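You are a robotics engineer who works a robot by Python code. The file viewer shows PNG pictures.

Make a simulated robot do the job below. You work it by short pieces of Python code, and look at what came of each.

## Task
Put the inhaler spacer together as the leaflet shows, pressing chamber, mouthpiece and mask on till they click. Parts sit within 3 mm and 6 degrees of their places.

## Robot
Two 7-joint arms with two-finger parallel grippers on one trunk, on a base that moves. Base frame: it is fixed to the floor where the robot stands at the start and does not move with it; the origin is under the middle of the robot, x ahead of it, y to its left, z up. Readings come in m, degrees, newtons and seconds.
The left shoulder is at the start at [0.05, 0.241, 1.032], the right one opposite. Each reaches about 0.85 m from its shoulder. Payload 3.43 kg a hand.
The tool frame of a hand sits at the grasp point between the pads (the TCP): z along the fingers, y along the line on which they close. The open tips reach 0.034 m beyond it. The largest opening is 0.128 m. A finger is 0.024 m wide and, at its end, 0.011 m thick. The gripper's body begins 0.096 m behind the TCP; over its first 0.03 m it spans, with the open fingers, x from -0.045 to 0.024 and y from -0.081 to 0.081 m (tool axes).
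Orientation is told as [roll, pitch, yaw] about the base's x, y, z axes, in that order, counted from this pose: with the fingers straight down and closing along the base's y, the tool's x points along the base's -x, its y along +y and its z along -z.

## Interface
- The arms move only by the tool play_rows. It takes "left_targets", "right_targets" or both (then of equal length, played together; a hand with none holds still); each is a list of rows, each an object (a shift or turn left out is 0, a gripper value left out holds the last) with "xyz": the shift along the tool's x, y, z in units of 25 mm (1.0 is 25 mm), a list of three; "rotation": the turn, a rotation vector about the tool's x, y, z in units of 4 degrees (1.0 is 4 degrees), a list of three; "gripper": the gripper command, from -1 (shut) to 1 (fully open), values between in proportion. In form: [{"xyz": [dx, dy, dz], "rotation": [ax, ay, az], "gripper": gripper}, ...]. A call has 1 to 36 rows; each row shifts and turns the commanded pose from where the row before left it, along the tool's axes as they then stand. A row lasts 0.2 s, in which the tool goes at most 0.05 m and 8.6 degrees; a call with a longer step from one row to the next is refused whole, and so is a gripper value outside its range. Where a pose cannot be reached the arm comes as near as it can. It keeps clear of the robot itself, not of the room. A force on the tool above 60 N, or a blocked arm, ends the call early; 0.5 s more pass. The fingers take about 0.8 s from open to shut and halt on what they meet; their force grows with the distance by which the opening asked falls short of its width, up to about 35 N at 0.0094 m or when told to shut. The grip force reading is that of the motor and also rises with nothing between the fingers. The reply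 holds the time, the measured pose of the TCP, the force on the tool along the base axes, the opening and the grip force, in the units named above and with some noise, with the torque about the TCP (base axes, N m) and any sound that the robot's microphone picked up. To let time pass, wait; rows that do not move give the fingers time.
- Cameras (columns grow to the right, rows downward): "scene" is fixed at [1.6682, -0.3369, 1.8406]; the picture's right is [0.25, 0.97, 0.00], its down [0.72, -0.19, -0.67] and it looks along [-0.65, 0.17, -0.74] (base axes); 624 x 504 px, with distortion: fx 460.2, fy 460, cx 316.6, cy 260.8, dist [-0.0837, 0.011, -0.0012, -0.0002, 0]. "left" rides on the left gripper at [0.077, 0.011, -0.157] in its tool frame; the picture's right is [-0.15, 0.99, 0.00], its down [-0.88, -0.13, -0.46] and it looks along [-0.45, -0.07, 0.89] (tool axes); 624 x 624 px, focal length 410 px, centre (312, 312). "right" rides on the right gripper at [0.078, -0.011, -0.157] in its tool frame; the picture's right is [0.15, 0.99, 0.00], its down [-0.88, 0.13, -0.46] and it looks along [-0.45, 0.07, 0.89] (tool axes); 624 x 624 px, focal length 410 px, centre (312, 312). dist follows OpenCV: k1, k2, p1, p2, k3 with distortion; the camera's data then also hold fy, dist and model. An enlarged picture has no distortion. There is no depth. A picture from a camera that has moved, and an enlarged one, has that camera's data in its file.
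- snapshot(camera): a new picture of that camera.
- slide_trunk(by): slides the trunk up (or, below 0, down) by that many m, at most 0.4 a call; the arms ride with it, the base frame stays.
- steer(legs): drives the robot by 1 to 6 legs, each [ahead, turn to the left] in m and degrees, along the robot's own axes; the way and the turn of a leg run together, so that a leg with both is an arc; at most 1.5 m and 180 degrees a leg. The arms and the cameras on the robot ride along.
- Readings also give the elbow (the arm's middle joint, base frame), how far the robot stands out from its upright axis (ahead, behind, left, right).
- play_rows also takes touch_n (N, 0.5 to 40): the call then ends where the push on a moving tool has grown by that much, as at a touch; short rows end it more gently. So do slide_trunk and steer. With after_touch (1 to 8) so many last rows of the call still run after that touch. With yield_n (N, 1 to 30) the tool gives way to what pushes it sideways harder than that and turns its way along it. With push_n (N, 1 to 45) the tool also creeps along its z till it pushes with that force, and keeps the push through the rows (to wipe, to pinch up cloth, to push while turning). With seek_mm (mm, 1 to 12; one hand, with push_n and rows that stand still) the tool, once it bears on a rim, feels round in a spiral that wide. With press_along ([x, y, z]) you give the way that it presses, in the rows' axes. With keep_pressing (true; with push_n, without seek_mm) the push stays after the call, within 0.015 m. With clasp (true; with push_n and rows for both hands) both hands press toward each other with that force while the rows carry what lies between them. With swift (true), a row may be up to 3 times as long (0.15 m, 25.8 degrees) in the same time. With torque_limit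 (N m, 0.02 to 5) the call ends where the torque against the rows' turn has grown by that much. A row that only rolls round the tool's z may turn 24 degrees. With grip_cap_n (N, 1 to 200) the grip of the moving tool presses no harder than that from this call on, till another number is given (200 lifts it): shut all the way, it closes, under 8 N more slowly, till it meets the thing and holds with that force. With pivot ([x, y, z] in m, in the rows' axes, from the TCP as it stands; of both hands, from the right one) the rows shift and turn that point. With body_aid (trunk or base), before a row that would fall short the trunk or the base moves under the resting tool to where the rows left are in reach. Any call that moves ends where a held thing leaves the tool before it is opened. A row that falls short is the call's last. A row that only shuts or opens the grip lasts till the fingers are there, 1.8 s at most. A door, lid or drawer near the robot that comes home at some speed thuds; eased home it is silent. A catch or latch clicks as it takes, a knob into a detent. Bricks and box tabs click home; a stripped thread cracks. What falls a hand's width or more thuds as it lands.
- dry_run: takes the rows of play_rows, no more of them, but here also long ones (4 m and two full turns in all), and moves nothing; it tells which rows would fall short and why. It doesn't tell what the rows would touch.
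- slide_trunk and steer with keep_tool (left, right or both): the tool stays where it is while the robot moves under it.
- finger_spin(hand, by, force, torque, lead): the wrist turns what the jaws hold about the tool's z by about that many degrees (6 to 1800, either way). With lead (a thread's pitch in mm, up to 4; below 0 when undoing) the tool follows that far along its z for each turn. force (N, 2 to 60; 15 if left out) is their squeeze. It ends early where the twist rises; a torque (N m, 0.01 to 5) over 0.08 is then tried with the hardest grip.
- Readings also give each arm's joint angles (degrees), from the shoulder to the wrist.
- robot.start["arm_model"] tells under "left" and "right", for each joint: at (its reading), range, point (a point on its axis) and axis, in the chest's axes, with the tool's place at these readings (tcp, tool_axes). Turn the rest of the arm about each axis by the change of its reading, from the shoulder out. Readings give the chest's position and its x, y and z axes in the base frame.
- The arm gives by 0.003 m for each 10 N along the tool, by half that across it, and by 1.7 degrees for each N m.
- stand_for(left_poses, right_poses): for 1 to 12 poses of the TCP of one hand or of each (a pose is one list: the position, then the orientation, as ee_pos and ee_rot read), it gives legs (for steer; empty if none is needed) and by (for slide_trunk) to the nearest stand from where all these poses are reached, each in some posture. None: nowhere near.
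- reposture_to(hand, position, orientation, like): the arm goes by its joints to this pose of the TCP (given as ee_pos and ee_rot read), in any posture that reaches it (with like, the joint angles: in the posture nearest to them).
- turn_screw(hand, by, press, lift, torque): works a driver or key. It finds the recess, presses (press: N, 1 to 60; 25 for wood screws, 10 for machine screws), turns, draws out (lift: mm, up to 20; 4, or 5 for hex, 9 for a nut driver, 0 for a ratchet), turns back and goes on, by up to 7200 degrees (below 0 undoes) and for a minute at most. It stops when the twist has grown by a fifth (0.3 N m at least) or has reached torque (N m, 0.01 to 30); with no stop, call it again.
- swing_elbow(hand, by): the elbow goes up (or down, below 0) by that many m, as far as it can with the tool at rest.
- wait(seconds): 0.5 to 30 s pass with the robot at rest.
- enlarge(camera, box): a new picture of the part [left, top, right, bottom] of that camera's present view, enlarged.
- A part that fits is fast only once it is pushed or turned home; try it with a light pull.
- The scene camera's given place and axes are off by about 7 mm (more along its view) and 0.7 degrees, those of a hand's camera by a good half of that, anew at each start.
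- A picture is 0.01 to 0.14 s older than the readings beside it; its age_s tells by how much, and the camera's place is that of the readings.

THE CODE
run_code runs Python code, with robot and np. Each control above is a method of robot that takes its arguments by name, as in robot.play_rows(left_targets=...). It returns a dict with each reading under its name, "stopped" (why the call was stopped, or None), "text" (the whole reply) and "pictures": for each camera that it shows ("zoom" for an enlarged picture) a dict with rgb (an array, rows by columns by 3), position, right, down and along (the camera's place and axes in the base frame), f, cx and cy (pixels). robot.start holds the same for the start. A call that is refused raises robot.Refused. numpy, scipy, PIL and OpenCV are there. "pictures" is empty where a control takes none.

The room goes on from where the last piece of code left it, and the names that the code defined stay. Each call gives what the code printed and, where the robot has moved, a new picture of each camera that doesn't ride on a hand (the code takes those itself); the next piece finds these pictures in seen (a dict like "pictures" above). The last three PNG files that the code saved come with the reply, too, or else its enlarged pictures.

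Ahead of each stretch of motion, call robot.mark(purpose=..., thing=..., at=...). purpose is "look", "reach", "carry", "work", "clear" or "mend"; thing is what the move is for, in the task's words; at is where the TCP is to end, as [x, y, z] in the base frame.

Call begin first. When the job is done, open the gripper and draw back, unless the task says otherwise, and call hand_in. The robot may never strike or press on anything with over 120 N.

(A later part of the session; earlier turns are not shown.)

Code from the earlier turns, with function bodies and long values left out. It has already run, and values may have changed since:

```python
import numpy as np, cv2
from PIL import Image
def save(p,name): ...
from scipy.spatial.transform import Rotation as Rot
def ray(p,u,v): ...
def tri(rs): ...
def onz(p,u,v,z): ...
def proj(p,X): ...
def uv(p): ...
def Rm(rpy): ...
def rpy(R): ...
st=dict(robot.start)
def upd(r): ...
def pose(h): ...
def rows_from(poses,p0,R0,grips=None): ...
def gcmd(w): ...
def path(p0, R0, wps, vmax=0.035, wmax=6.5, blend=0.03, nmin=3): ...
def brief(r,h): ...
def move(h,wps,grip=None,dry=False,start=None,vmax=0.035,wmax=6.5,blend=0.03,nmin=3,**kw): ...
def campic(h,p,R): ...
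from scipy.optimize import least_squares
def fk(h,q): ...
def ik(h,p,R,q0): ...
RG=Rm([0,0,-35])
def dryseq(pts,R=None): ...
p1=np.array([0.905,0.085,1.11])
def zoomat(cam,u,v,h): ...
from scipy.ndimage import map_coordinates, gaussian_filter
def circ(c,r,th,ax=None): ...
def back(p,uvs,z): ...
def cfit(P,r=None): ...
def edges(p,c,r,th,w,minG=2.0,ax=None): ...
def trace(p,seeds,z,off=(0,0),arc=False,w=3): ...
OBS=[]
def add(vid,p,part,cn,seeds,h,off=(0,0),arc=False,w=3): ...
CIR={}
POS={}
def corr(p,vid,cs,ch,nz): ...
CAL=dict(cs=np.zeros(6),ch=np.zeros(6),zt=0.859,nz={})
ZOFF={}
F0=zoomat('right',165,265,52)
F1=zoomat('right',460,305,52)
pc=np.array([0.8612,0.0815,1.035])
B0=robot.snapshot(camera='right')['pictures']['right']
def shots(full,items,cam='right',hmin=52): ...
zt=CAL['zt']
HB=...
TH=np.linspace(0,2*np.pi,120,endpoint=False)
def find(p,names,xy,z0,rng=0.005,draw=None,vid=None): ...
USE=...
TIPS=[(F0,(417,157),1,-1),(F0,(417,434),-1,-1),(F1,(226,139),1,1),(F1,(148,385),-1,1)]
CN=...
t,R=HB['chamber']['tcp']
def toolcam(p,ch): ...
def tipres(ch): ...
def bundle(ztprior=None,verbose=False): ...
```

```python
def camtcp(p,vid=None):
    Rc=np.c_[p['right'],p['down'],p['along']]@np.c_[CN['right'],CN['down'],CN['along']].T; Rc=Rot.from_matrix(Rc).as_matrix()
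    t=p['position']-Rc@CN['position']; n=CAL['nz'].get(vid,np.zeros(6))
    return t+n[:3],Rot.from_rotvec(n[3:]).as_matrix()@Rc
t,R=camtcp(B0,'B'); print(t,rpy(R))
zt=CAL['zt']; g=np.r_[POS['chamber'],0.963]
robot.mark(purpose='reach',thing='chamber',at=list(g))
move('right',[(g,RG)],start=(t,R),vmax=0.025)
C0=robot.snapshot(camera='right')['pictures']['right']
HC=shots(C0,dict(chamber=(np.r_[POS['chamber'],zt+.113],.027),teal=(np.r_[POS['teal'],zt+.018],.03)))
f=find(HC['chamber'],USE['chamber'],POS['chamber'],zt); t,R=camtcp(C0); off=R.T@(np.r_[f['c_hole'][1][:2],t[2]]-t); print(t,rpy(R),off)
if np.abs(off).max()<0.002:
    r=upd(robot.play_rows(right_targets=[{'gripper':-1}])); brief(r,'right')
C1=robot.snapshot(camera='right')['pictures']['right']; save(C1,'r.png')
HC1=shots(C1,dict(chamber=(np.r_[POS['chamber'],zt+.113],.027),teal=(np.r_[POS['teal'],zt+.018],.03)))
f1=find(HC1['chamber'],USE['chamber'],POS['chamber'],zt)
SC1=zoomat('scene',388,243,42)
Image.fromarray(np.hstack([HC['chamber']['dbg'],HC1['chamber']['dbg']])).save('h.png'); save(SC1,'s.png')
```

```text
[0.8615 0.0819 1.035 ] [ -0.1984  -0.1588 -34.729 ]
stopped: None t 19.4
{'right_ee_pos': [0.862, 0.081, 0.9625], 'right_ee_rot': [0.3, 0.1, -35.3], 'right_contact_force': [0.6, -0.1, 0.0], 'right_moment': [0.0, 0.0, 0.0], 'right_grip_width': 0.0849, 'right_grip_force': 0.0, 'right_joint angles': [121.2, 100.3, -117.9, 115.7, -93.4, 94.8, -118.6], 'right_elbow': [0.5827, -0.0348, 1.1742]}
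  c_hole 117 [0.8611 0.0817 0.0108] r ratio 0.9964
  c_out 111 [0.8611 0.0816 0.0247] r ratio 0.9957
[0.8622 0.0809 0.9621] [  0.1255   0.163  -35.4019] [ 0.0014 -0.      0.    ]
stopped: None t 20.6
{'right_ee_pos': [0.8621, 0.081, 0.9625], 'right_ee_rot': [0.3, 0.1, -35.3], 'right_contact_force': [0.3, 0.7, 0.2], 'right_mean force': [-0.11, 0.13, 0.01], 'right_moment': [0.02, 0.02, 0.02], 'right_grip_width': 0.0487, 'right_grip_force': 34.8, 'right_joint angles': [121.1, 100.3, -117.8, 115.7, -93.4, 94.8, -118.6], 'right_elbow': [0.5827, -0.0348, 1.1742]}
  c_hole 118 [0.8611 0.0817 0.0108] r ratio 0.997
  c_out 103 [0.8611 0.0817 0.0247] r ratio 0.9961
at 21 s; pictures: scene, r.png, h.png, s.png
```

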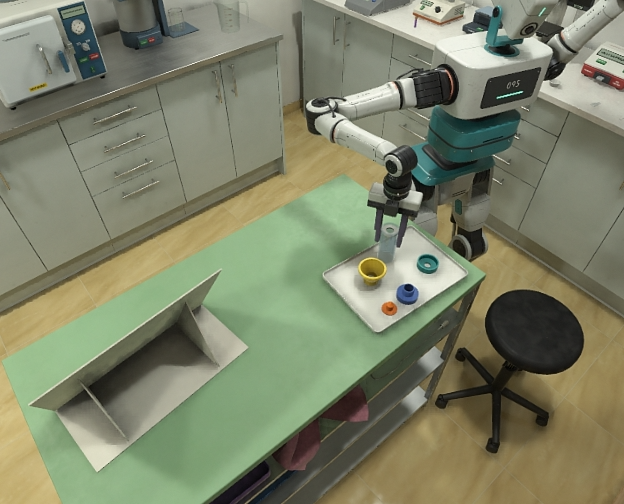

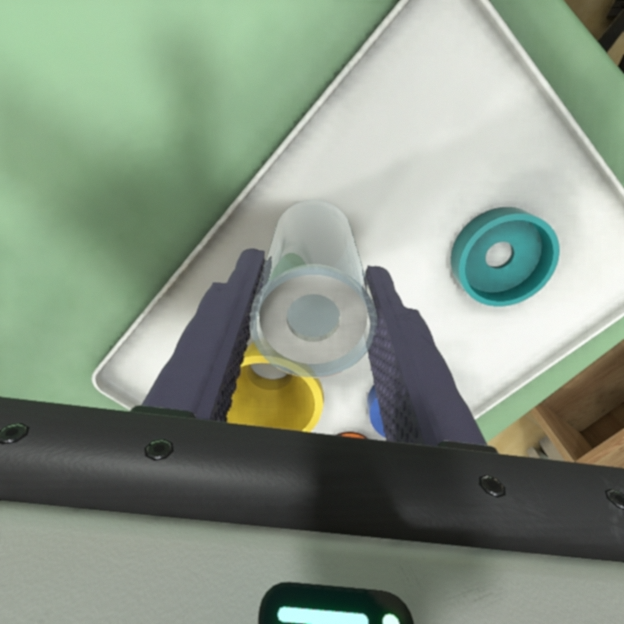

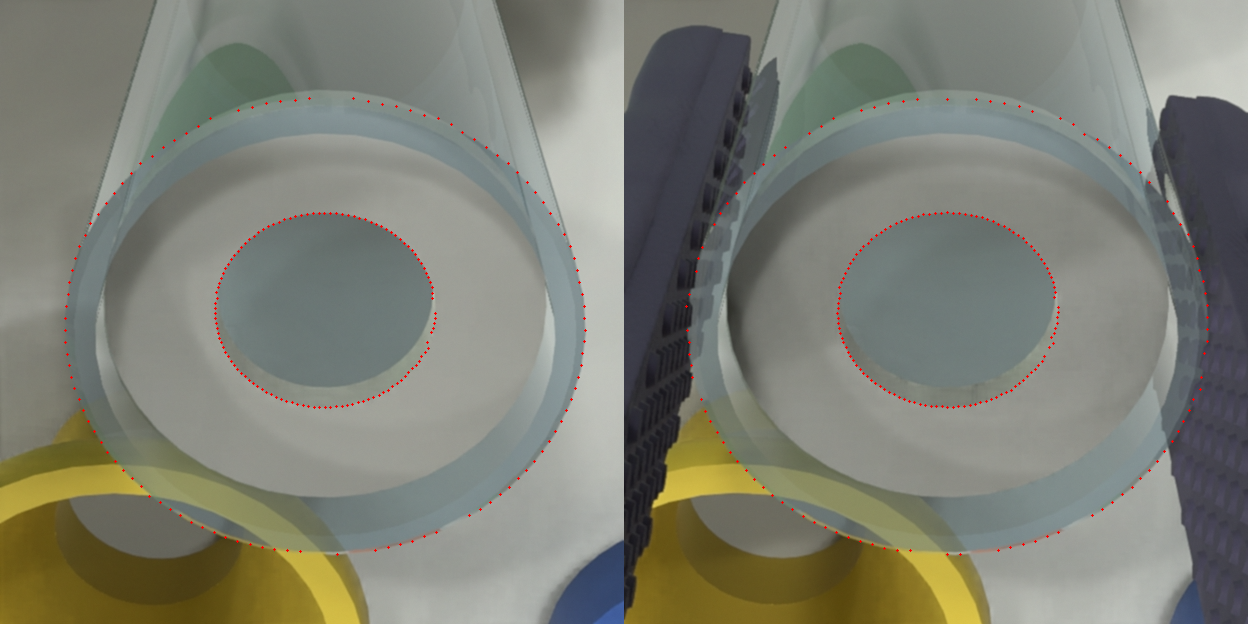

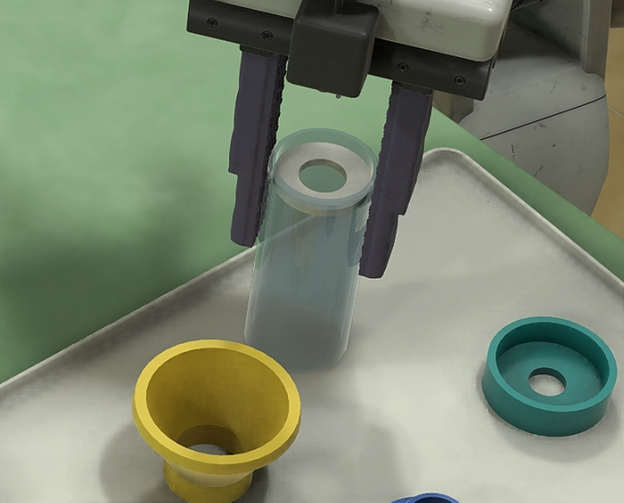

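```python
for n in HC:
    for c,(E,x) in find(HC[n],USE[n],POS[n],CAL['zt']).items(): OBS.append(('C',HC[n],n,c,E))
t0=np.array([0.862,0.0808,0.9625]); Rc=Rm([0.2,0.12,-35.3])
dxy=POS['teal']-POS['chamber']; tg=t0+np.r_[dxy,0.025]
robot.mark(purpose='carry',thing='chamber',at=list(tg))
move('right',[(t0+[0,0,0.04],Rc),(tg+[0,0,0.015],RG),(tg,RG)],start=(t0,Rc),vmax=0.028,blend=0.02)
cmd=(tg,RG)
D0=robot.snapshot(camera='right')['pictures']['right']; save(D0,'r.png')
HD=shots(D0,dict(chamber=(np.r_[POS['teal'],zt+.138],.027),teal=(np.r_[POS['teal'],zt+.018],.03)))
SD=zoomat('scene',432,240,52)
Image.fromarray(np.hstack([HD['chamber']['rgb'],HD['teal']['rgb']])).save('h.png'); Image.fromarray(SD['rgb']).resize((1248,1006),Image.LANCZOS).save('s.png')
```

```text
c_hole 117 [0.8611 0.0817 0.0108] r ratio 0.9964
  c_out 111 [0.8611 0.0816 0.0247] r ratio 0.9957
  t_in 120 [0.9234 0.1827 0.0261] r ratio 0.997
  t_out 120 [0.9234 0.1827 0.0297] r ratio 0.997
stopped: None t 22.8
{'right_ee_pos': [0.9237, 0.1855, 0.9896], 'right_ee_rot': [-0.1, 0.2, -34.8], 'right_contact_force': [0.0, -0.1, 0.2], 'right_moment': [0.01, 0.0, 0.04], 'right_grip_width': 0.0487, 'right_grip_force': 34.2, 'right_joint angles': [121.0, 76.1, -121.1, 111.6, -83.6, 86.8, -102.3], 'right_elbow': [0.6937, -0.004, 1.2403]}
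at 23 s; pictures: scene, r.png, h.png, s.png
```

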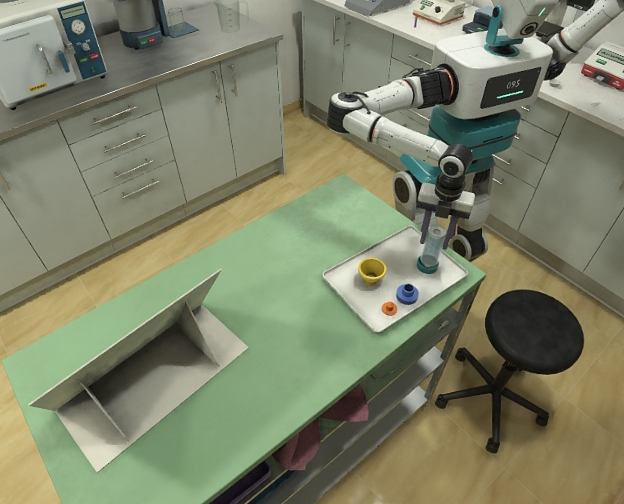

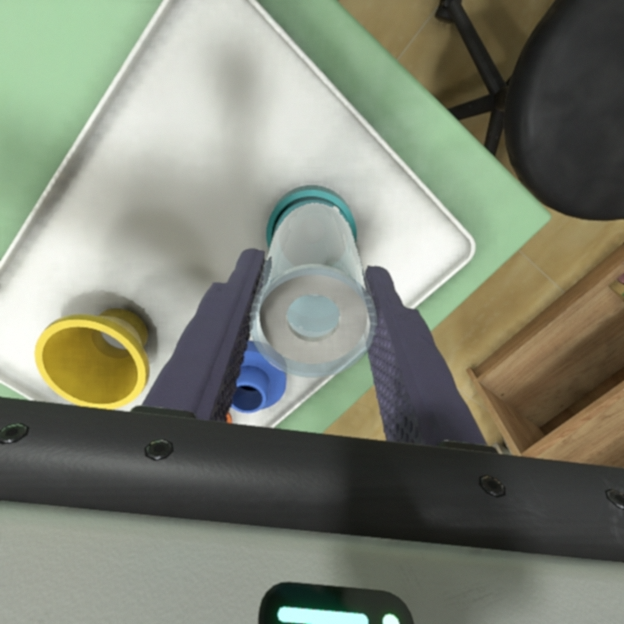

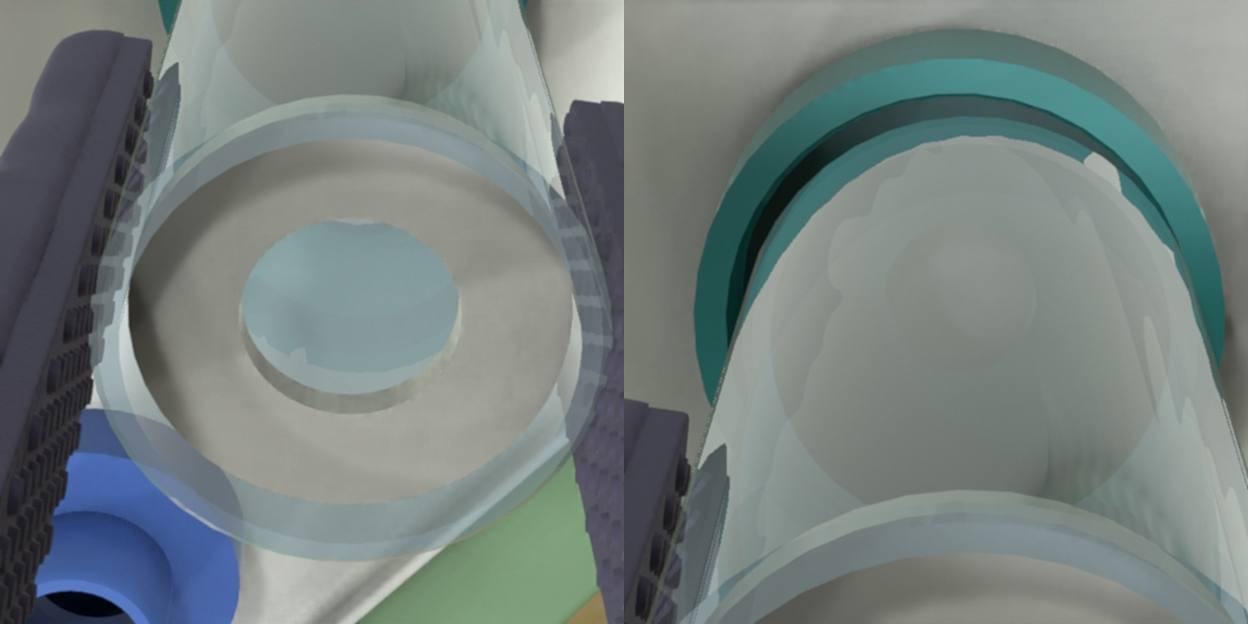

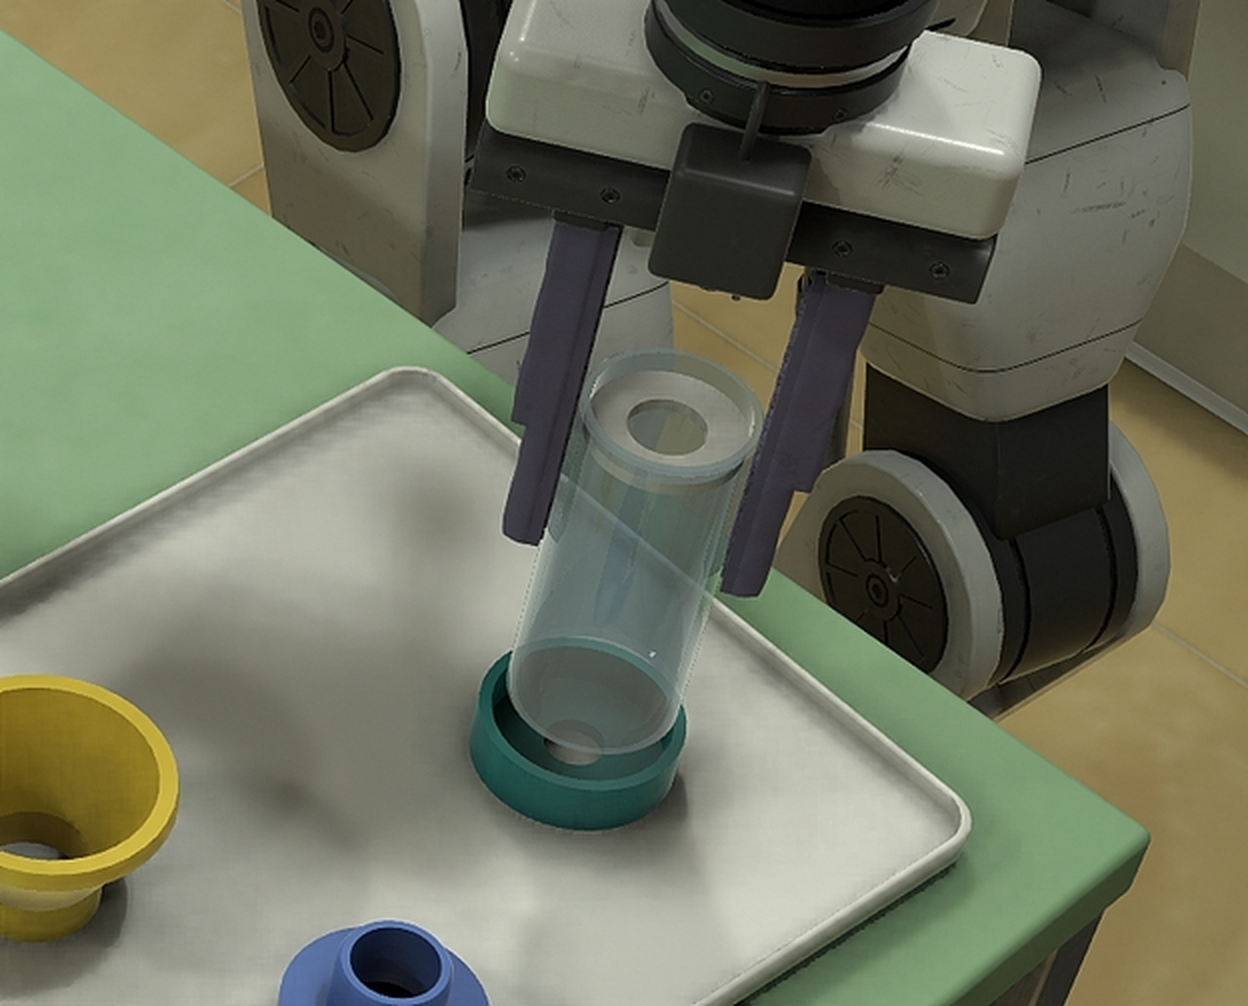

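```python
def cam(p,vid=None): return corr(p,vid,CAL['cs'],CAL['ch'],CAL['nz'])
zb=zt+0.027
qh=cam(HD['teal']); o=(624,0)
Eb,x=trace(qh,[(765,250),(850,150),(975,117),(1100,152),(1170,230)],zb,o,arc=True); print('hand: chamber bottom',x)
Et,x=trace(qh,[(727,320),(800,160),(960,94),(1100,138),(1170,215)],zt+CIR['t_in'][0],o,arc=True); print('hand: teal in',x)
Et,x=trace(qh,[(697,360),(735,185),(960,58),(1150,140),(1224,300)],zt+CIR['t_in'][0],o,arc=True); print('hand: teal out',x)
find(HD['chamber'],USE['chamber'],POS['teal']+[0,.003],zb)
print('scene'); find(SD,USE['chamber'],POS['teal']+[0,.003],zb); find(SD,['t_out','t_bot'],POS['teal'],zt,rng=.002)
E,x=trace(cam(SD),np.array([(510,700),(545,738),(600,753),(650,743),(680,718)])/2,zb,arc=True,w=2); print('scene: chamber bottom',x)
print(camtcp(D0)[0])
```

```text
hand: chamber bottom [0.9242 0.1848 0.0249]
hand: teal in [0.9243 0.1833 0.0261]
hand: teal out [0.9243 0.1833 0.0297]
  c_hole 116 [0.9242 0.1855 0.0108] r ratio 0.9953
  c_out 103 [0.9242 0.1855 0.0247] r ratio 0.9938
scene
  c_hole 117 [0.9243 0.1837 0.0108] r ratio 0.9971
  c_out 57 [0.9243 0.1838 0.0248] r ratio 0.9979
  t_out 106 [0.9235 0.1822 0.0298] r ratio 0.9992
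  t_bot 77 [0.9237 0.1822 0.0298] r ratio 0.9958
scene: chamber bottom [0.9234 0.1838 0.0248]
[0.9255 0.1846 0.9888]
at 23 s; pictures: none, as the robot has not moved
```

```python
def rel(ds,h='right',**kw):
    R=pose(h)[1]; rows=[{'xyz':list(map(float,R.T@np.array(d)/0.025))} for d in ds]
    r=upd(robot.play_rows(**{h+'_targets':rows},**kw)); show(r); return r
def show(r): print('stopped:',r['stopped'],'|',' | '.join(l for l in r['text'].split('\n') if not l.startswith(('left_','chest','stands','robot x','trunk','right_elbow'))))
robot.mark(purpose='carry',thing='chamber',at=[0.9243,0.183,0.9675])
r=rel([[0.0001,-0.001,-0.002],[0,-0.0005,-0.003],[0,0,-0.004],[0,0,-0.003],[0,0,-0.003],[0,0,-0.003],[0,0,-0.002],[0,0,-0.002]],touch_n=5)
SD=zoomat('scene',432,240,52); Image.fromarray(SD['rgb']).resize((1248,1006),Image.LANCZOS).save('s.png')
zb=zt+st['right_ee_pos'][2]-0.9625
find(SD,USE['chamber'],POS['teal'],zb); find(SD,['t_out','t_bot'],POS['teal'],zt,rng=.003);
```

```text
stopped: stopped in row 6 (right hand): the force on the tool changed by as much as was asked; the commanded pose now lies on the row's line, as far along as the tool got | time_s: 24.4 | right_ee_pos: [0.924, 0.1816, 0.9784] | right_ee_rot: [-0.2, 0.1, -34.8] | right_contact_force: [-0.3, 1.2, 0.7] | right_moment: [0.02, 0.02, 0.02] | right_grip_width: 0.0487 | right_grip_force: 34.3 | right_joint angles: [119.7, 76.9, -121.3, 111.9, -84.8, 85.6, -102.6] | right joints allow a turn about the tool's z of: [270.0, -70.0] | stopped in row 6 (right hand): the force on the tool changed by as much as was asked; the commanded pose now lies on the row's line, as far along as the tool got
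  c_hole 111 [0.922  0.1811 0.0108] r ratio 0.9976
  c_out 53 [0.9222 0.1811 0.0248] r ratio 0.9976
  t_out 110 [0.9232 0.1819 0.0298] r ratio 0.9998
  t_bot 74 [0.9234 0.1819 0.0298] r ratio 0.995
at 24 s; pictures: scene, s.png
```

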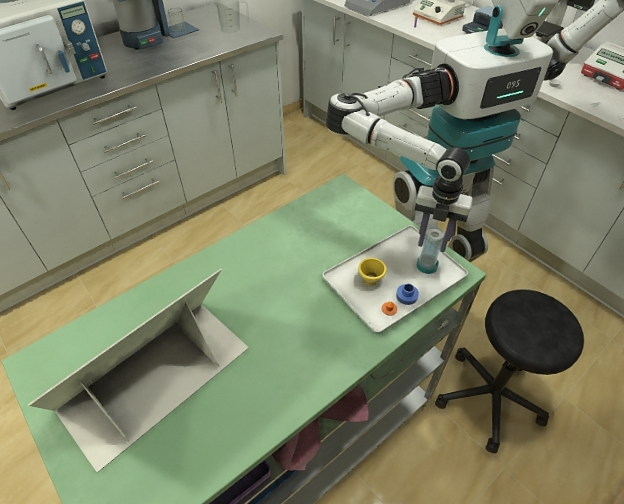

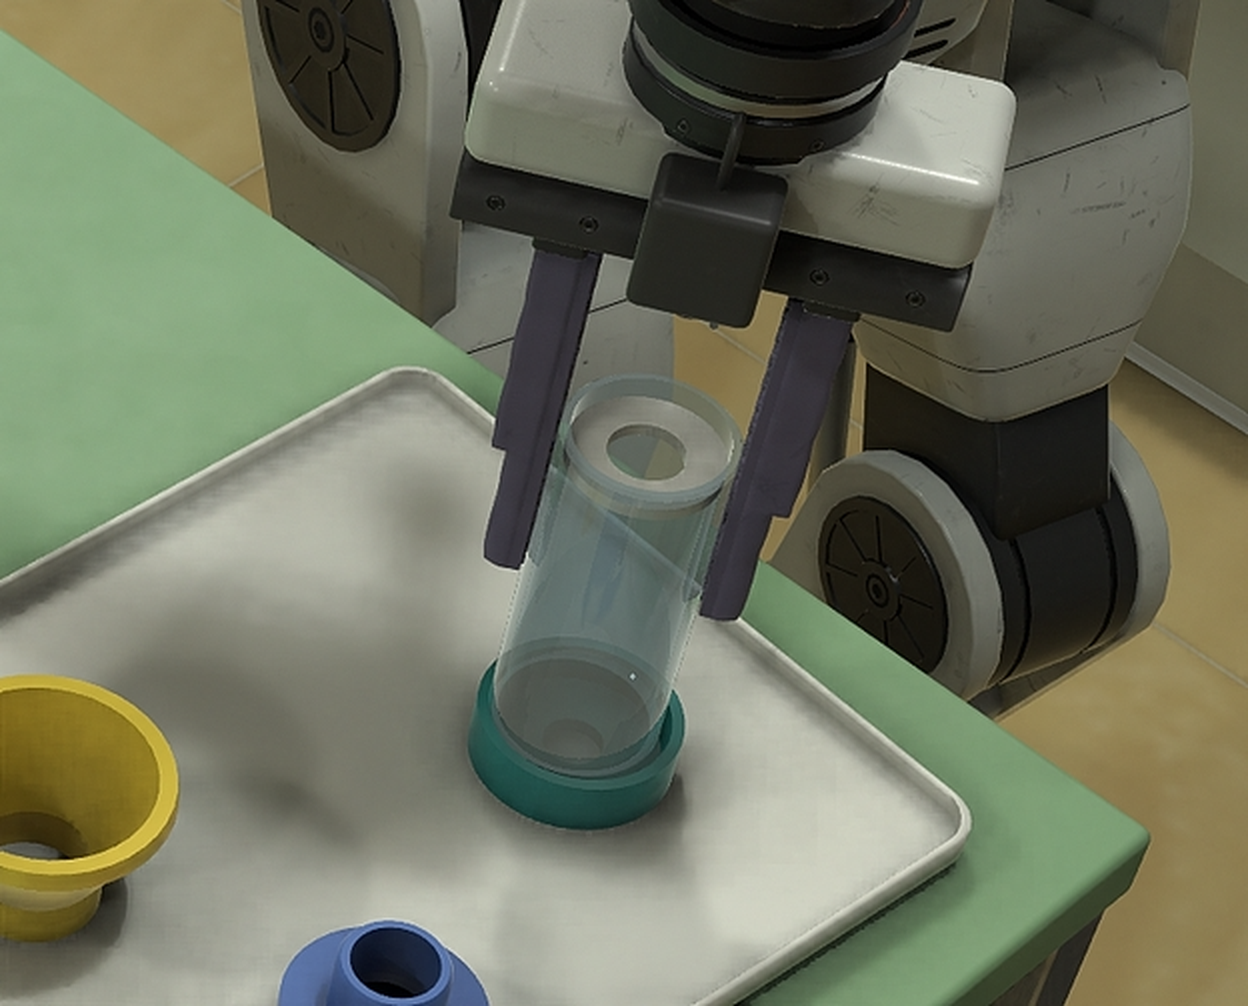

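```python
D1=robot.snapshot(camera='right')['pictures']['right']
HD1=shots(D1,dict(teal=(np.r_[POS['teal'],zt+.018],.03)))
p=HD1['teal']; find(p,['t_out','t_bot'],POS['teal'],zt,rng=.003)
# chamber bottom keeps its place in the hand camera
Eb1=(Eb-[HD['teal']['cx'],HD['teal']['cy']])/HD['teal']['f']*p['f']+[p['cx'],p['cy']]
print('chamber bottom',cfit(back(cam(p),Eb1,zb)), camtcp(D1)[0])
img=p['dbg']
for u in Eb1: cv2.circle(img,(int(u[0]),int(u[1])),1,(255,255,0),-1)
Image.fromarray(img).save('h.png')
```

```text
t_out 90 [0.9233 0.1831 0.0296] r ratio 0.9953
  t_bot 56 [0.9234 0.1831 0.0297] r ratio 0.9909
chamber bottom [0.9222 0.1817 0.0249] [0.9233 0.1815 0.9774]
at 24 s; pictures: h.png
```

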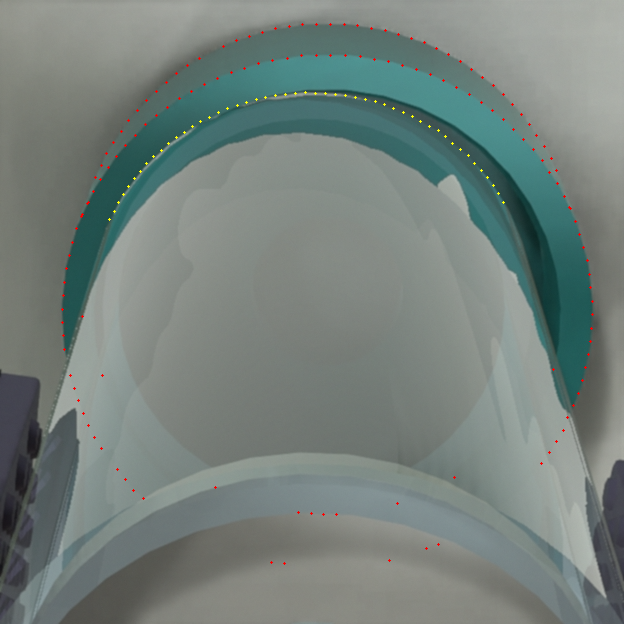

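```python
robot.mark(purpose='carry',thing='chamber',at=[0.925,0.183,0.9675])
r=rel([[0.0011,0.0014,0.0],[0,0,0],[0,0,-0.001],[0,0,-0.002],[0,0,-0.003],[0,0,-0.003],[0,0,-0.003]],touch_n=5)
SD=zoomat('scene',432,240,52); Image.fromarray(SD['rgb']).resize((1248,1006),Image.LANCZOS).save('s.png')
zb=zt+st['right_ee_pos'][2]-0.9625
find(SD,USE['chamber'],POS['teal'],zb); find(SD,['t_out','t_bot'],POS['teal'],zt,rng=.003);
```

```text
stopped: None | time_s: 26.0 | right_ee_pos: [0.9234, 0.1835, 0.9691] | right_ee_rot: [0.0, 0.2, -34.7] | right_contact_force: [0.3, 0.4, 4.7] | right_moment: [0.09, 0.0, 0.01] | right_grip_width: 0.0487 | right_grip_force: 34.6 | right_joint angles: [118.1, 76.6, -121.7, 111.7, -85.5, 83.8, -102.6] | right joints allow a turn about the tool's z of: [270.0, -70.0]
  c_hole 112 [0.9239 0.1822 0.0108] r ratio 0.9974
  c_out 65 [0.9239 0.1822 0.0248] r ratio 0.9994
  t_out 109 [0.9232 0.1823 0.0298] r ratio 1.0003
  t_bot 63 [0.9234 0.1823 0.0299] r ratio 0.9971
at 26 s; pictures: scene, s.png
```

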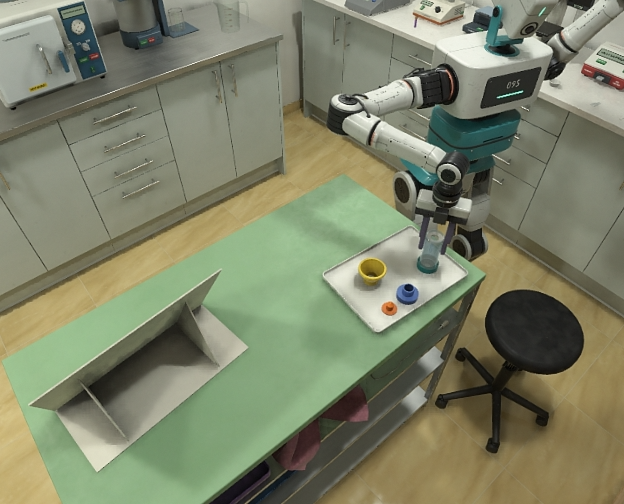

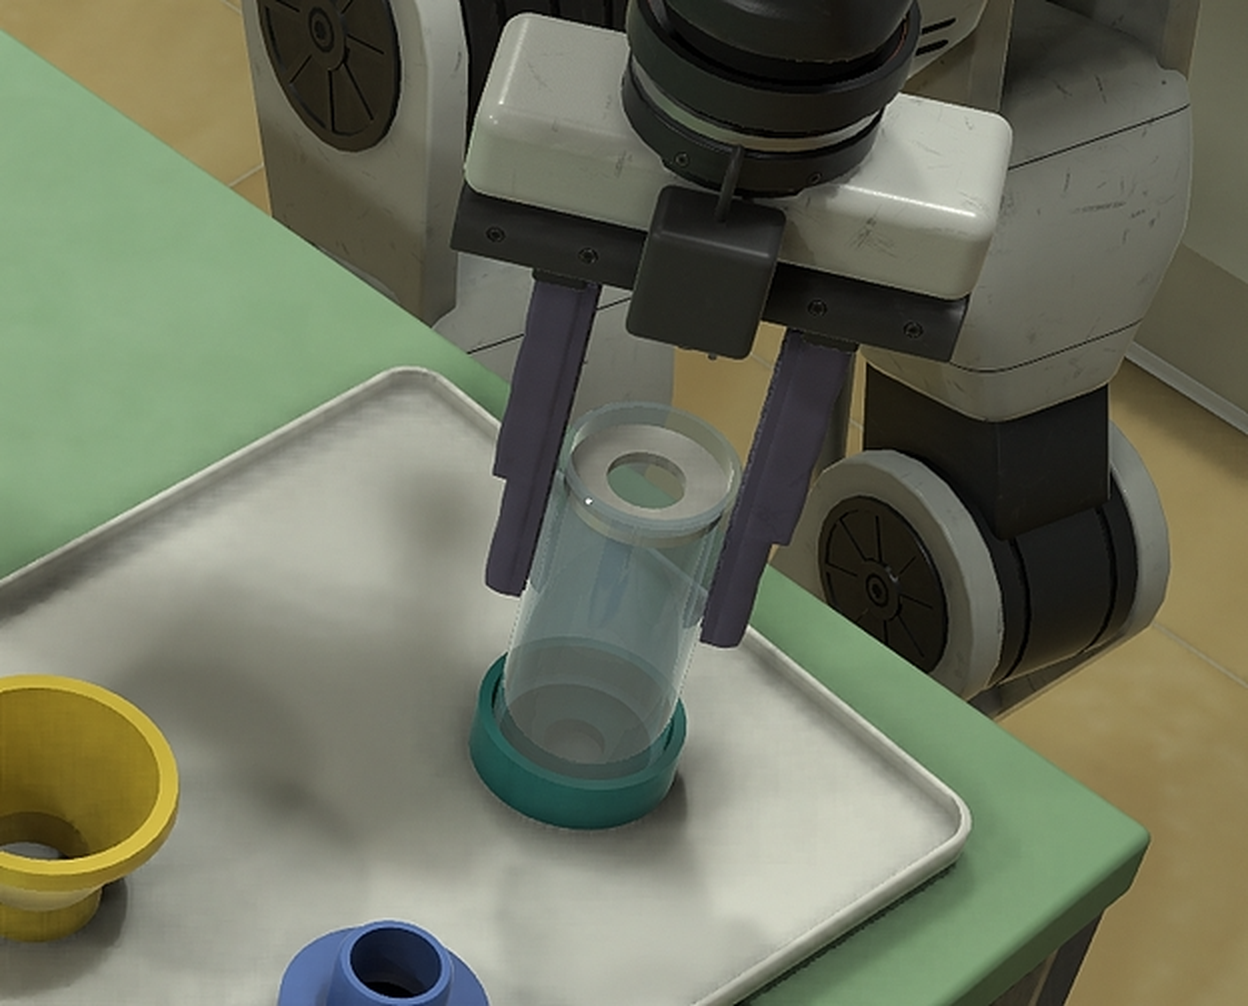

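```python
robot.mark(purpose='work',thing='chamber',at=[0.9235,0.1833,0.966])
r=upd(robot.play_rows(right_targets=[{}]*8,push_n=22)); show(r)
```

```text
stopped: None | time_s: 27.8 | right_ee_pos: [0.9231, 0.183, 0.9666] | right_ee_rot: [-0.1, 0.1, -34.7] | right_contact_force: [-2.2, -2.0, 20.9] | right_mean force: [-1.9, -1.46, 19.16] | right_moment: [0.01, 0.2, -0.02] | right_grip_width: 0.0487 | right_grip_force: 34.3 | right_joint angles: [117.6, 76.4, -121.4, 111.4, -85.7, 83.6, -102.6] | right joints allow a turn about the tool's z of: [270.0, -70.0] | heard: snap
at 28 s; pictures: scene
```

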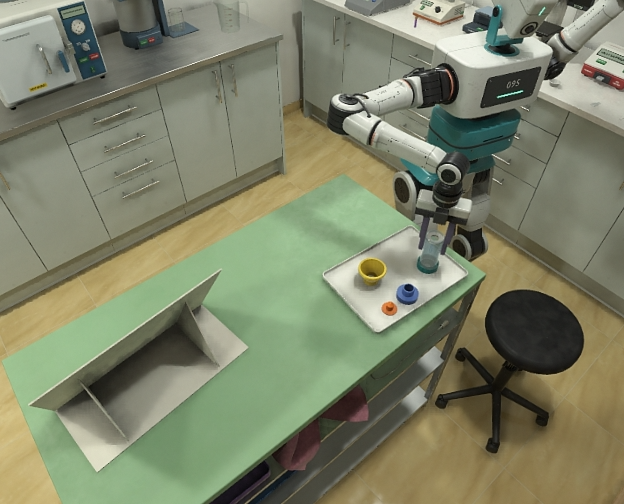

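```python
S_a=zoomat('scene',432,240,52)
robot.mark(purpose='work',thing='chamber',at=[0.9235,0.1833,0.975])
r=rel([[0,0,0.004],[0,0,0.005],[0,0,0.003]])
S_b=zoomat('scene',432,240,52)
Image.fromarray(np.hstack([S_a['rgb'],S_b['rgb']])).save('s.png')
dz=st['right_ee_pos'][2]-0.9668
find(S_b,['t_out','t_bot'],POS['teal'],zt+dz,rng=.004); find(S_b,USE['chamber'],POS['teal'],zt+dz+.0047);
```

```text
stopped: None | time_s: 28.8 | right_ee_pos: [0.9224, 0.1843, 0.9689] | right_ee_rot: [-0.1, 0.1, -35.0] | right_contact_force: [0.1, -0.3, 0.5] | right_moment: [0.01, -0.03, -0.01] | right_grip_width: 0.0487 | right_grip_force: 34.4 | right_joint angles: [117.7, 76.8, -120.8, 112.2, -85.6, 84.3, -102.0] | right joints allow a turn about the tool's z of: [270.0, -70.0]
  t_out 113 [0.922  0.1836 0.0298] r ratio 1.0004
  t_bot 67 [0.9221 0.1835 0.0299] r ratio 0.9991
  c_hole 115 [0.9218 0.184  0.0109] r ratio 0.9994
  c_out 62 [0.9217 0.184  0.0248] r ratio 0.9992
at 29 s; pictures: scene, s.png
```

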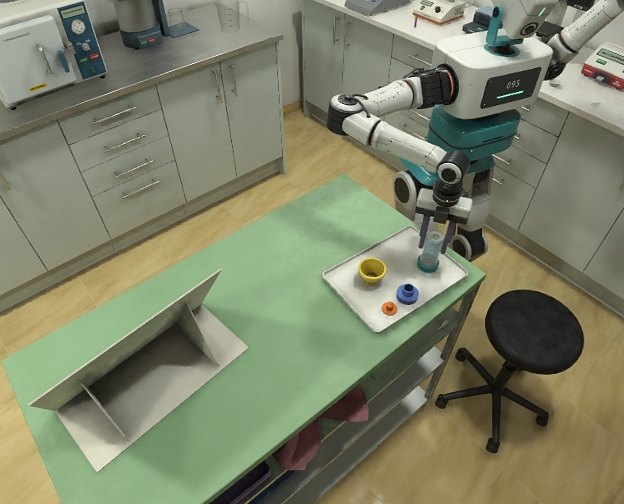

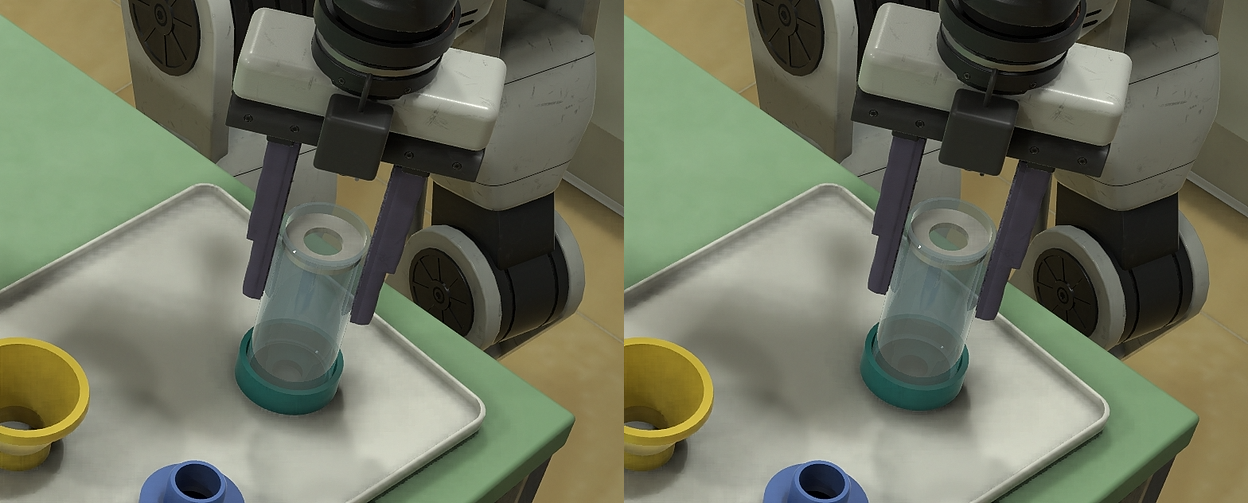

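```python
robot.mark(purpose='carry',thing='chamber',at=[0.9224,0.1843,0.9665])
r=rel([[0,0,-0.002],[0,0,-0.0012]],touch_n=3)
t,_=pose('right')
robot.mark(purpose='clear',thing='chamber',at=[t[0],t[1],1.04])
r=upd(robot.play_rows(right_targets=[{'gripper':gcmd(0.072)}])); show(r)
E0=robot.snapshot(camera='right')['pictures']['right']
HE=shots(E0,dict(chamber=(np.r_[t[:2],zt+.118],.027),teal=(np.r_[t[:2],zt+.018],.03)))
pv=np.r_[POS['orange'],0.94]
robot.mark(purpose='reach',thing='valve',at=list(pv))
ps=path(t,RG,[(np.r_[t[:2],1.05],RG),(np.r_[pv[:2],1.01],RG),(pv,RG)],vmax=0.032,blend=0.03)
gr=[gcmd(0.042) if np.linalg.norm(q[:2]-t[:2])>0.05 else None for q,_ in ps]
r=upd(robot.play_rows(right_targets=rows_from(ps,t,RG,gr))); show(r)
G0=robot.snapshot(camera='right')['pictures']['right']; save(G0,'r.png')
HG=shots(G0,dict(orange=(np.r_[POS['orange'],zt+.01],.024),blue=(np.r_[POS['blue'],zt+.02],.032)))
for n in HG:
    for c,(E,x) in find(HG[n],USE[n],POS[n],zt).items(): OBS.append(('G',HG[n],n,c,E))
print(camtcp(G0)[0])
S_c=zoomat('scene',432,240,52); find(S_c,['t_out','t_bot'],t[:2],zt,rng=.004); find(S_c,USE['chamber'],t[:2],zt+.0047); save(S_c,'s.png')
```

```text
stopped: None | time_s: 29.5 | right_ee_pos: [0.9226, 0.1836, 0.9677] | right_ee_rot: [0.1, 0.4, -34.9] | right_contact_force: [-0.6, 0.1, 1.2] | right_moment: [0.03, 0.05, 0.01] | right_grip_width: 0.0487 | right_grip_force: 34.6 | right_joint angles: [117.4, 76.9, -120.9, 111.9, -85.6, 83.9, -102.4] | right joints allow a turn about the tool's z of: [270.0, -70.0]
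stopped: None | time_s: 30.2 | right_ee_pos: [0.9233, 0.1831, 0.9672] | right_ee_rot: [0.1, 0.4, -34.9] | right_contact_force: [-0.8, 0.0, -0.6] | right_mean force: [-0.57, -0.06, 1.1] | right_moment: [0.01, 0.0, 0.03] | right_grip_width: 0.0721 | right_grip_force: 0.2 | right_joint angles: [117.3, 76.9, -120.9, 111.9, -85.7, 83.8, -102.4] | right joints allow a turn about the tool's z of: [270.0, -70.0]
stopped: None | time_s: 33.2 | right_ee_pos: [1.0341, 0.0259, 0.9382] | right_ee_rot: [-0.2, 0.1, -34.9] | right_contact_force: [0.7, 0.0, -0.3] | right_moment: [0.02, 0.0, 0.0] | right_grip_width: 0.0416 | right_grip_force: 0.1 | right_joint angles: [104.5, 67.2, -118.4, 64.7, -78.5, 79.3, -140.5] | right joints allow a turn about the tool's z of: [310.0, -30.0]
  o_out 117 [1.0364 0.0245 0.0204] r ratio 0.9992
  b_bore 120 [1.0087 0.085  0.0123] r ratio 0.9997
  b_out 118 [1.0087 0.085  0.0288] r ratio 0.9973
[1.0349 0.0248 0.9389]
  t_out 53 [0.9223 0.1829 0.0297] r ratio 0.9974
  t_bot 39 [0.9223 0.1827 0.0298] r ratio 0.9963
  c_hole 120 [0.9219 0.1831 0.0108] r ratio 0.9971
  c_out 59 [0.9219 0.1831 0.0249] r ratio 1.0015
at 33 s; pictures: scene, r.png, s.png
```

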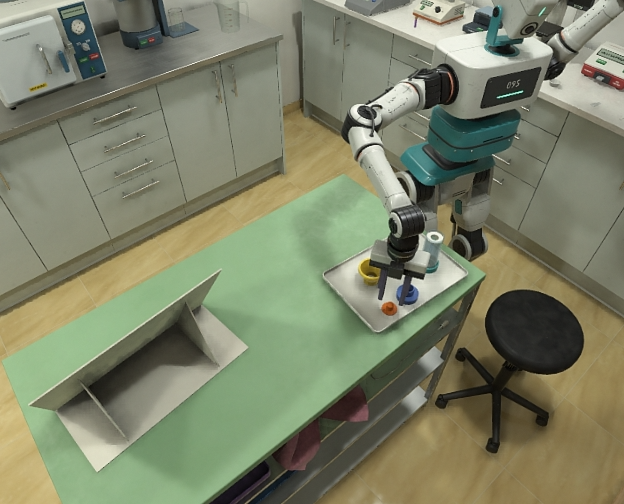

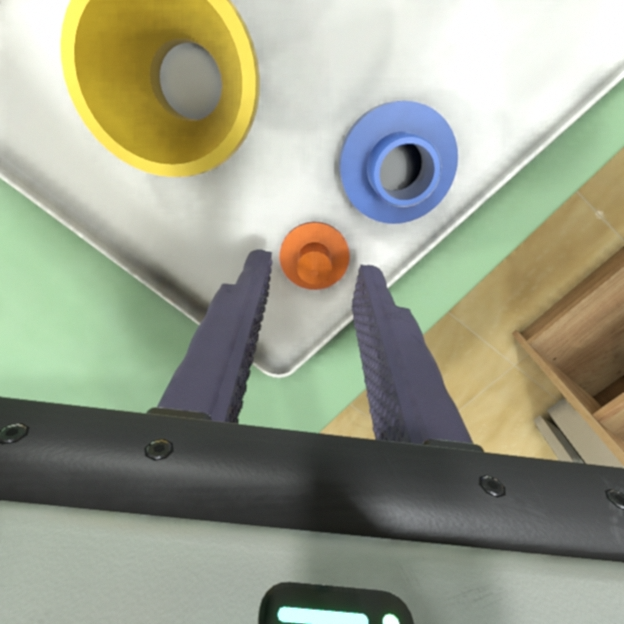

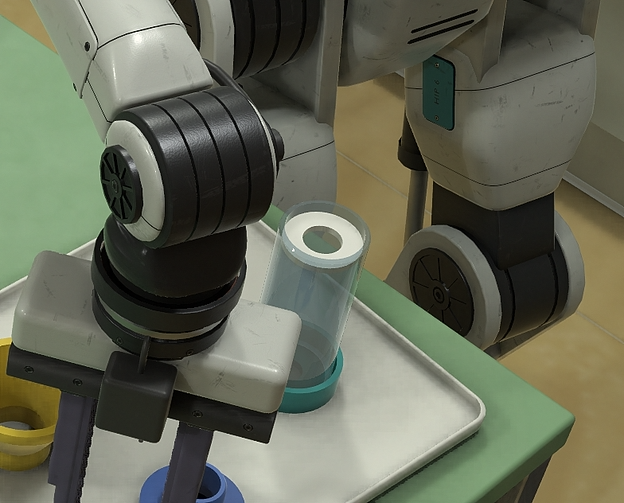

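```python
HG['mask']=zoomat('right',160,100,105)
for c,(E,x) in find(HG['mask'],['m_in','m_out','m_neck'],POS['mask'],zt).items(): OBS.append(('G',HG['mask'],'mask',c,E))
bundle(); zt=CAL['zt']
t,R=camtcp(G0,'G'); print(t,rpy(R))
g=np.r_[POS['orange'],zt+0.0085+0.034]; s0=(t+pv)/2
robot.mark(purpose='reach',thing='valve',at=list(g))
r=move('right',[(g,RG)],start=(s0,RG),vmax=0.015)
G1=robot.snapshot(camera='right')['pictures']['right']
HG1=shots(G1,dict(orange=(np.r_[POS['orange'],zt+.01],.026)))
f=find(HG1['orange'],['o_out'],POS['orange'],zt); t,R=camtcp(G1); off=R.T@(np.r_[f['o_out'][1][:2],zt]-t); print(t,rpy(R),off)
if np.abs(off[:2]).max()<0.003 and abs(off[2]-0.0425)<0.002:
    r=upd(robot.play_rows(right_targets=[{'gripper':-1}],grip_cap_n=12)); show(r)
G2=robot.snapshot(camera='right')['pictures']['right']
HG2=shots(G2,dict(orange=(np.r_[POS['orange'],zt+.01],.026))); find(HG2['orange'],['o_out'],POS['orange'],zt)
Image.fromarray(np.hstack([HG1['orange']['dbg'],HG2['orange']['dbg']])).save('h.png'); save(zoomat('scene',389,300,42),'s.png')
```

```text
m_in 92 [0.9305 0.0113 0.0316] r ratio 0.9974
  m_out 84 [0.9305 0.0113 0.0367] r ratio 0.9975
  m_neck 118 [0.9306 0.0113 0.0164] r ratio 0.9985
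S chamber c_bot -0.1 0.15
S blue b_bot 0.11 0.11
scene [-5.1173 -5.8881 -4.6379] [-0.0367 -0.3294 -0.7355] 
hand [0.6002 0.6959 2.761 ] [ 0.3191 -0.1858  0.1973] sd [0.2866 0.2895 0.4802] [0.0425 0.046  0.1136] 
zt 0.8626251505605836 0.0010232718685984838 tips [ 0.5021  0.919   0.5195 -3.8911  0.1309 -1.2538 -1.2939  3.9622]
{'chamber': array([0.8615, 0.0807]), 'teal': array([0.924 , 0.1826]), 'mask': array([0.9302, 0.0113]), 'blue': array([1.0088, 0.0854]), 'orange': array([1.0365, 0.0246])}
{'c_hole': [107.5, 10.9], 'c_out': [113.44, 24.91], 'c_bot': [0.0, 24.7], 't_out': [17.64, 29.87], 't_in': [17.68, 26.24], 't_hole': [4.73, 8.93], 'm_out': [49.61, 36.86], 'm_in': [49.7, 31.82], 'm_neck': [13.85, 16.5], 'b_out': [15.71, 28.91], 'b_bore': [35.74, 12.37], 'b_bot': [-0.0, 28.93], 'o_out': [3.8, 20.43], 'o_stem': [20.81, 9.45], 't_bot': [-0.0, 30.07], 'm_bot': [-0.0, 20.59]}
{'A': [-0.33, 0.45, 0.46, -0.06, -0.03, 0.01], 'B': [0.65, -0.02, -0.6, -0.03, -0.01, -0.04], 'C': [-0.16, -0.64, 0.25, 0.02, 0.01, 0.03], 'G': [-0.12, 0.24, -0.08, 0.04, 0.03, 0.01]}
[1.0348 0.0251 0.9388] [ -0.2476   0.0804 -34.8876]
stopped: None t 34.6
{'right_ee_pos': [1.037, 0.0227, 0.9027], 'right_ee_rot': [-0.2, 0.1, -34.9], 'right_contact_force': [-0.9, 0.1, -0.4], 'right_moment': [0.0, 0.0, 0.02], 'right_grip_width': 0.0416, 'right_grip_force': 0.2, 'right_joint angles': [101.1, 65.3, -121.6, 62.3, -75.5, 73.5, -142.0], 'right_elbow': [0.7479, 0.0299, 1.2221]}
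  o_out 118 [1.0363 0.0247 0.0204] r ratio 0.999
[1.0373 0.0232 0.9035] [ -0.1514   0.1626 -34.8179] [0.0016 0.0008 0.0408]
stopped: None | time_s: 37.1 | right_ee_pos: [1.037, 0.0229, 0.9031] | right_ee_rot: [-0.1, 0.1, -34.9] | right_contact_force: [0.7, -0.2, 0.1] | right_mean force: [0.02, 0.09, 0.2] | right_moment: [-0.04, 0.01, -0.03] | right_grip_width: 0.0183 | right_grip_force: 10.3 | right_joint angles: [101.1, 65.4, -121.6, 62.3, -75.5, 73.6, -142.0] | right joints allow a turn about the tool's z of: [310.0, -30.0]
  o_out 68 [1.036  0.0241 0.0204] r ratio 1.0005
at 37 s; pictures: scene, h.png, s.png
```

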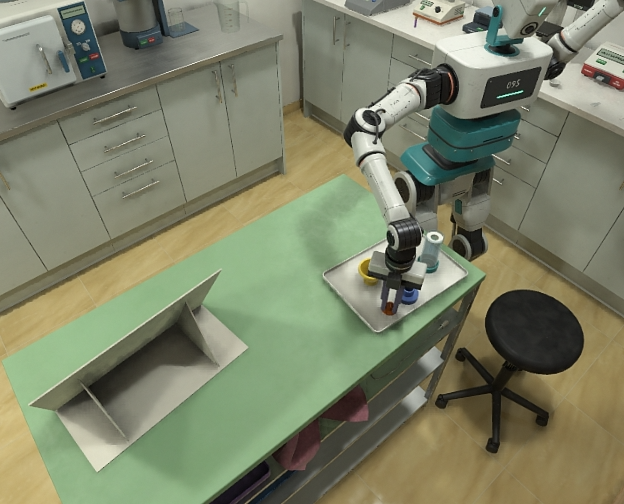

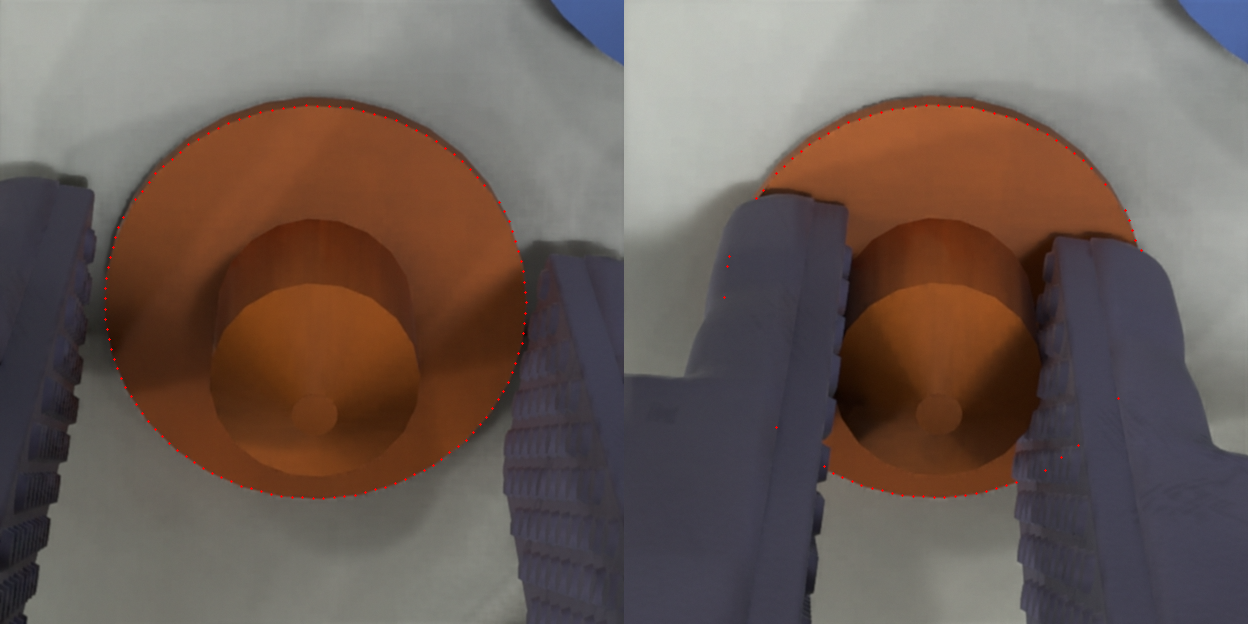

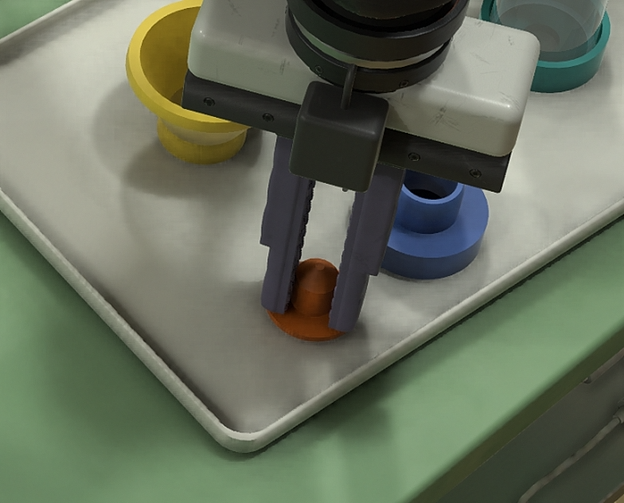

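```python
f=find(S_c,USE['chamber'],[0.9225,0.183],zt+.0047); f2=find(HE['chamber'],USE['chamber'],[0.9225,0.183],zt+.0047); f3=find(HE['teal'],['t_out'],[0.9225,0.183],zt)
AX=(f['c_hole'][1][:2]+f2['c_hole'][1][:2])/2; print(AX)
def tnow(p): return (camtcp(p)[0]+pose('right')[0])/2
def soft(ps,n=2):
    # ease the last two rows into more, shorter ones
    a,b=ps[-3][0],ps[-1][0]; w=np.cumsum([.42,.3,.19,.09])
    return ps[:-2]+[(a+(b-a)*x,ps[-1][1]) for x in w]
offv=np.array([0.0015,0,0.0406]); zrim=zt+.0047+CIR['c_out'][0]
tg=np.r_[AX,zrim+0.007]-RG@offv; t=tnow(G2)
robot.mark(purpose='carry',thing='valve',at=list(tg))
ps=soft(path(t,RG,[(t+[0,0,0.075],RG),(np.r_[(t[:2]*.4+tg[:2]*.6),tg[2]+0.03],RG),(tg+[0,0,0.03],RG),(tg,RG)],vmax=0.03,blend=0.03))
r=upd(robot.play_rows(right_targets=rows_from(ps,t,RG))); show(r); print(tg)
H0=robot.snapshot(camera='right')['pictures']['right']
HH=shots(H0,dict(c=(np.r_[AX,zrim+.003],.028)))['c']; t=camtcp(H0)[0]; print(t)
a=find(HH,['o_out'],AX,t[2]-offv[2]); i1=HH['dbg']; b=find(HH,['c_out'],AX,zt+.0047,rng=.002); i2=HH['dbg']
SH=zoomat('scene',434,232,42); find(SH,['o_out'],AX,tnow(H0)[2]-offv[2]); find(SH,['c_out'],AX,zt+.0047,rng=.002)
Image.fromarray(np.hstack([i1,i2])).save('h.png'); save(SH,'s.png')
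```

```text
c_hole 120 [0.9224 0.1834 0.0108] r ratio 0.9952
  c_out 60 [0.9223 0.1835 0.025 ] r ratio 1.0018
  c_hole 114 [0.9234 0.1839 0.0109] r ratio 1.0033
  c_out 109 [0.9234 0.1839 0.025 ] r ratio 1.0022
  t_out 83 [0.9233 0.184  0.0299] r ratio 0.9997
[0.9229 0.1837]
stopped: None | time_s: 40.4 | right_ee_pos: [0.9244, 0.1832, 1.0269] | right_ee_rot: [-0.2, 0.1, -34.9] | right_contact_force: [0.8, 0.5, 0.1] | right_moment: [0.01, -0.05, 0.0] | right_grip_width: 0.0183 | right_grip_force: 10.1 | right_joint angles: [122.0, 75.9, -115.1, 110.3, -80.9, 93.3, -102.6] | right joints allow a turn about the tool's z of: [270.0, -70.0]
[0.9241 0.1828 1.0284]
[0.9275 0.1832 1.0287]
  o_out 56 [0.9256 0.1839 0.0206] r ratio 1.009
  c_out 75 [0.9244 0.1829 0.0251] r ratio 1.0058
  o_out 45 [0.927  0.1827 0.0211] r ratio 1.0328
  c_out 40 [0.9248 0.1819 0.0248] r ratio 0.9973
at 40 s; pictures: scene, h.png, s.png
```

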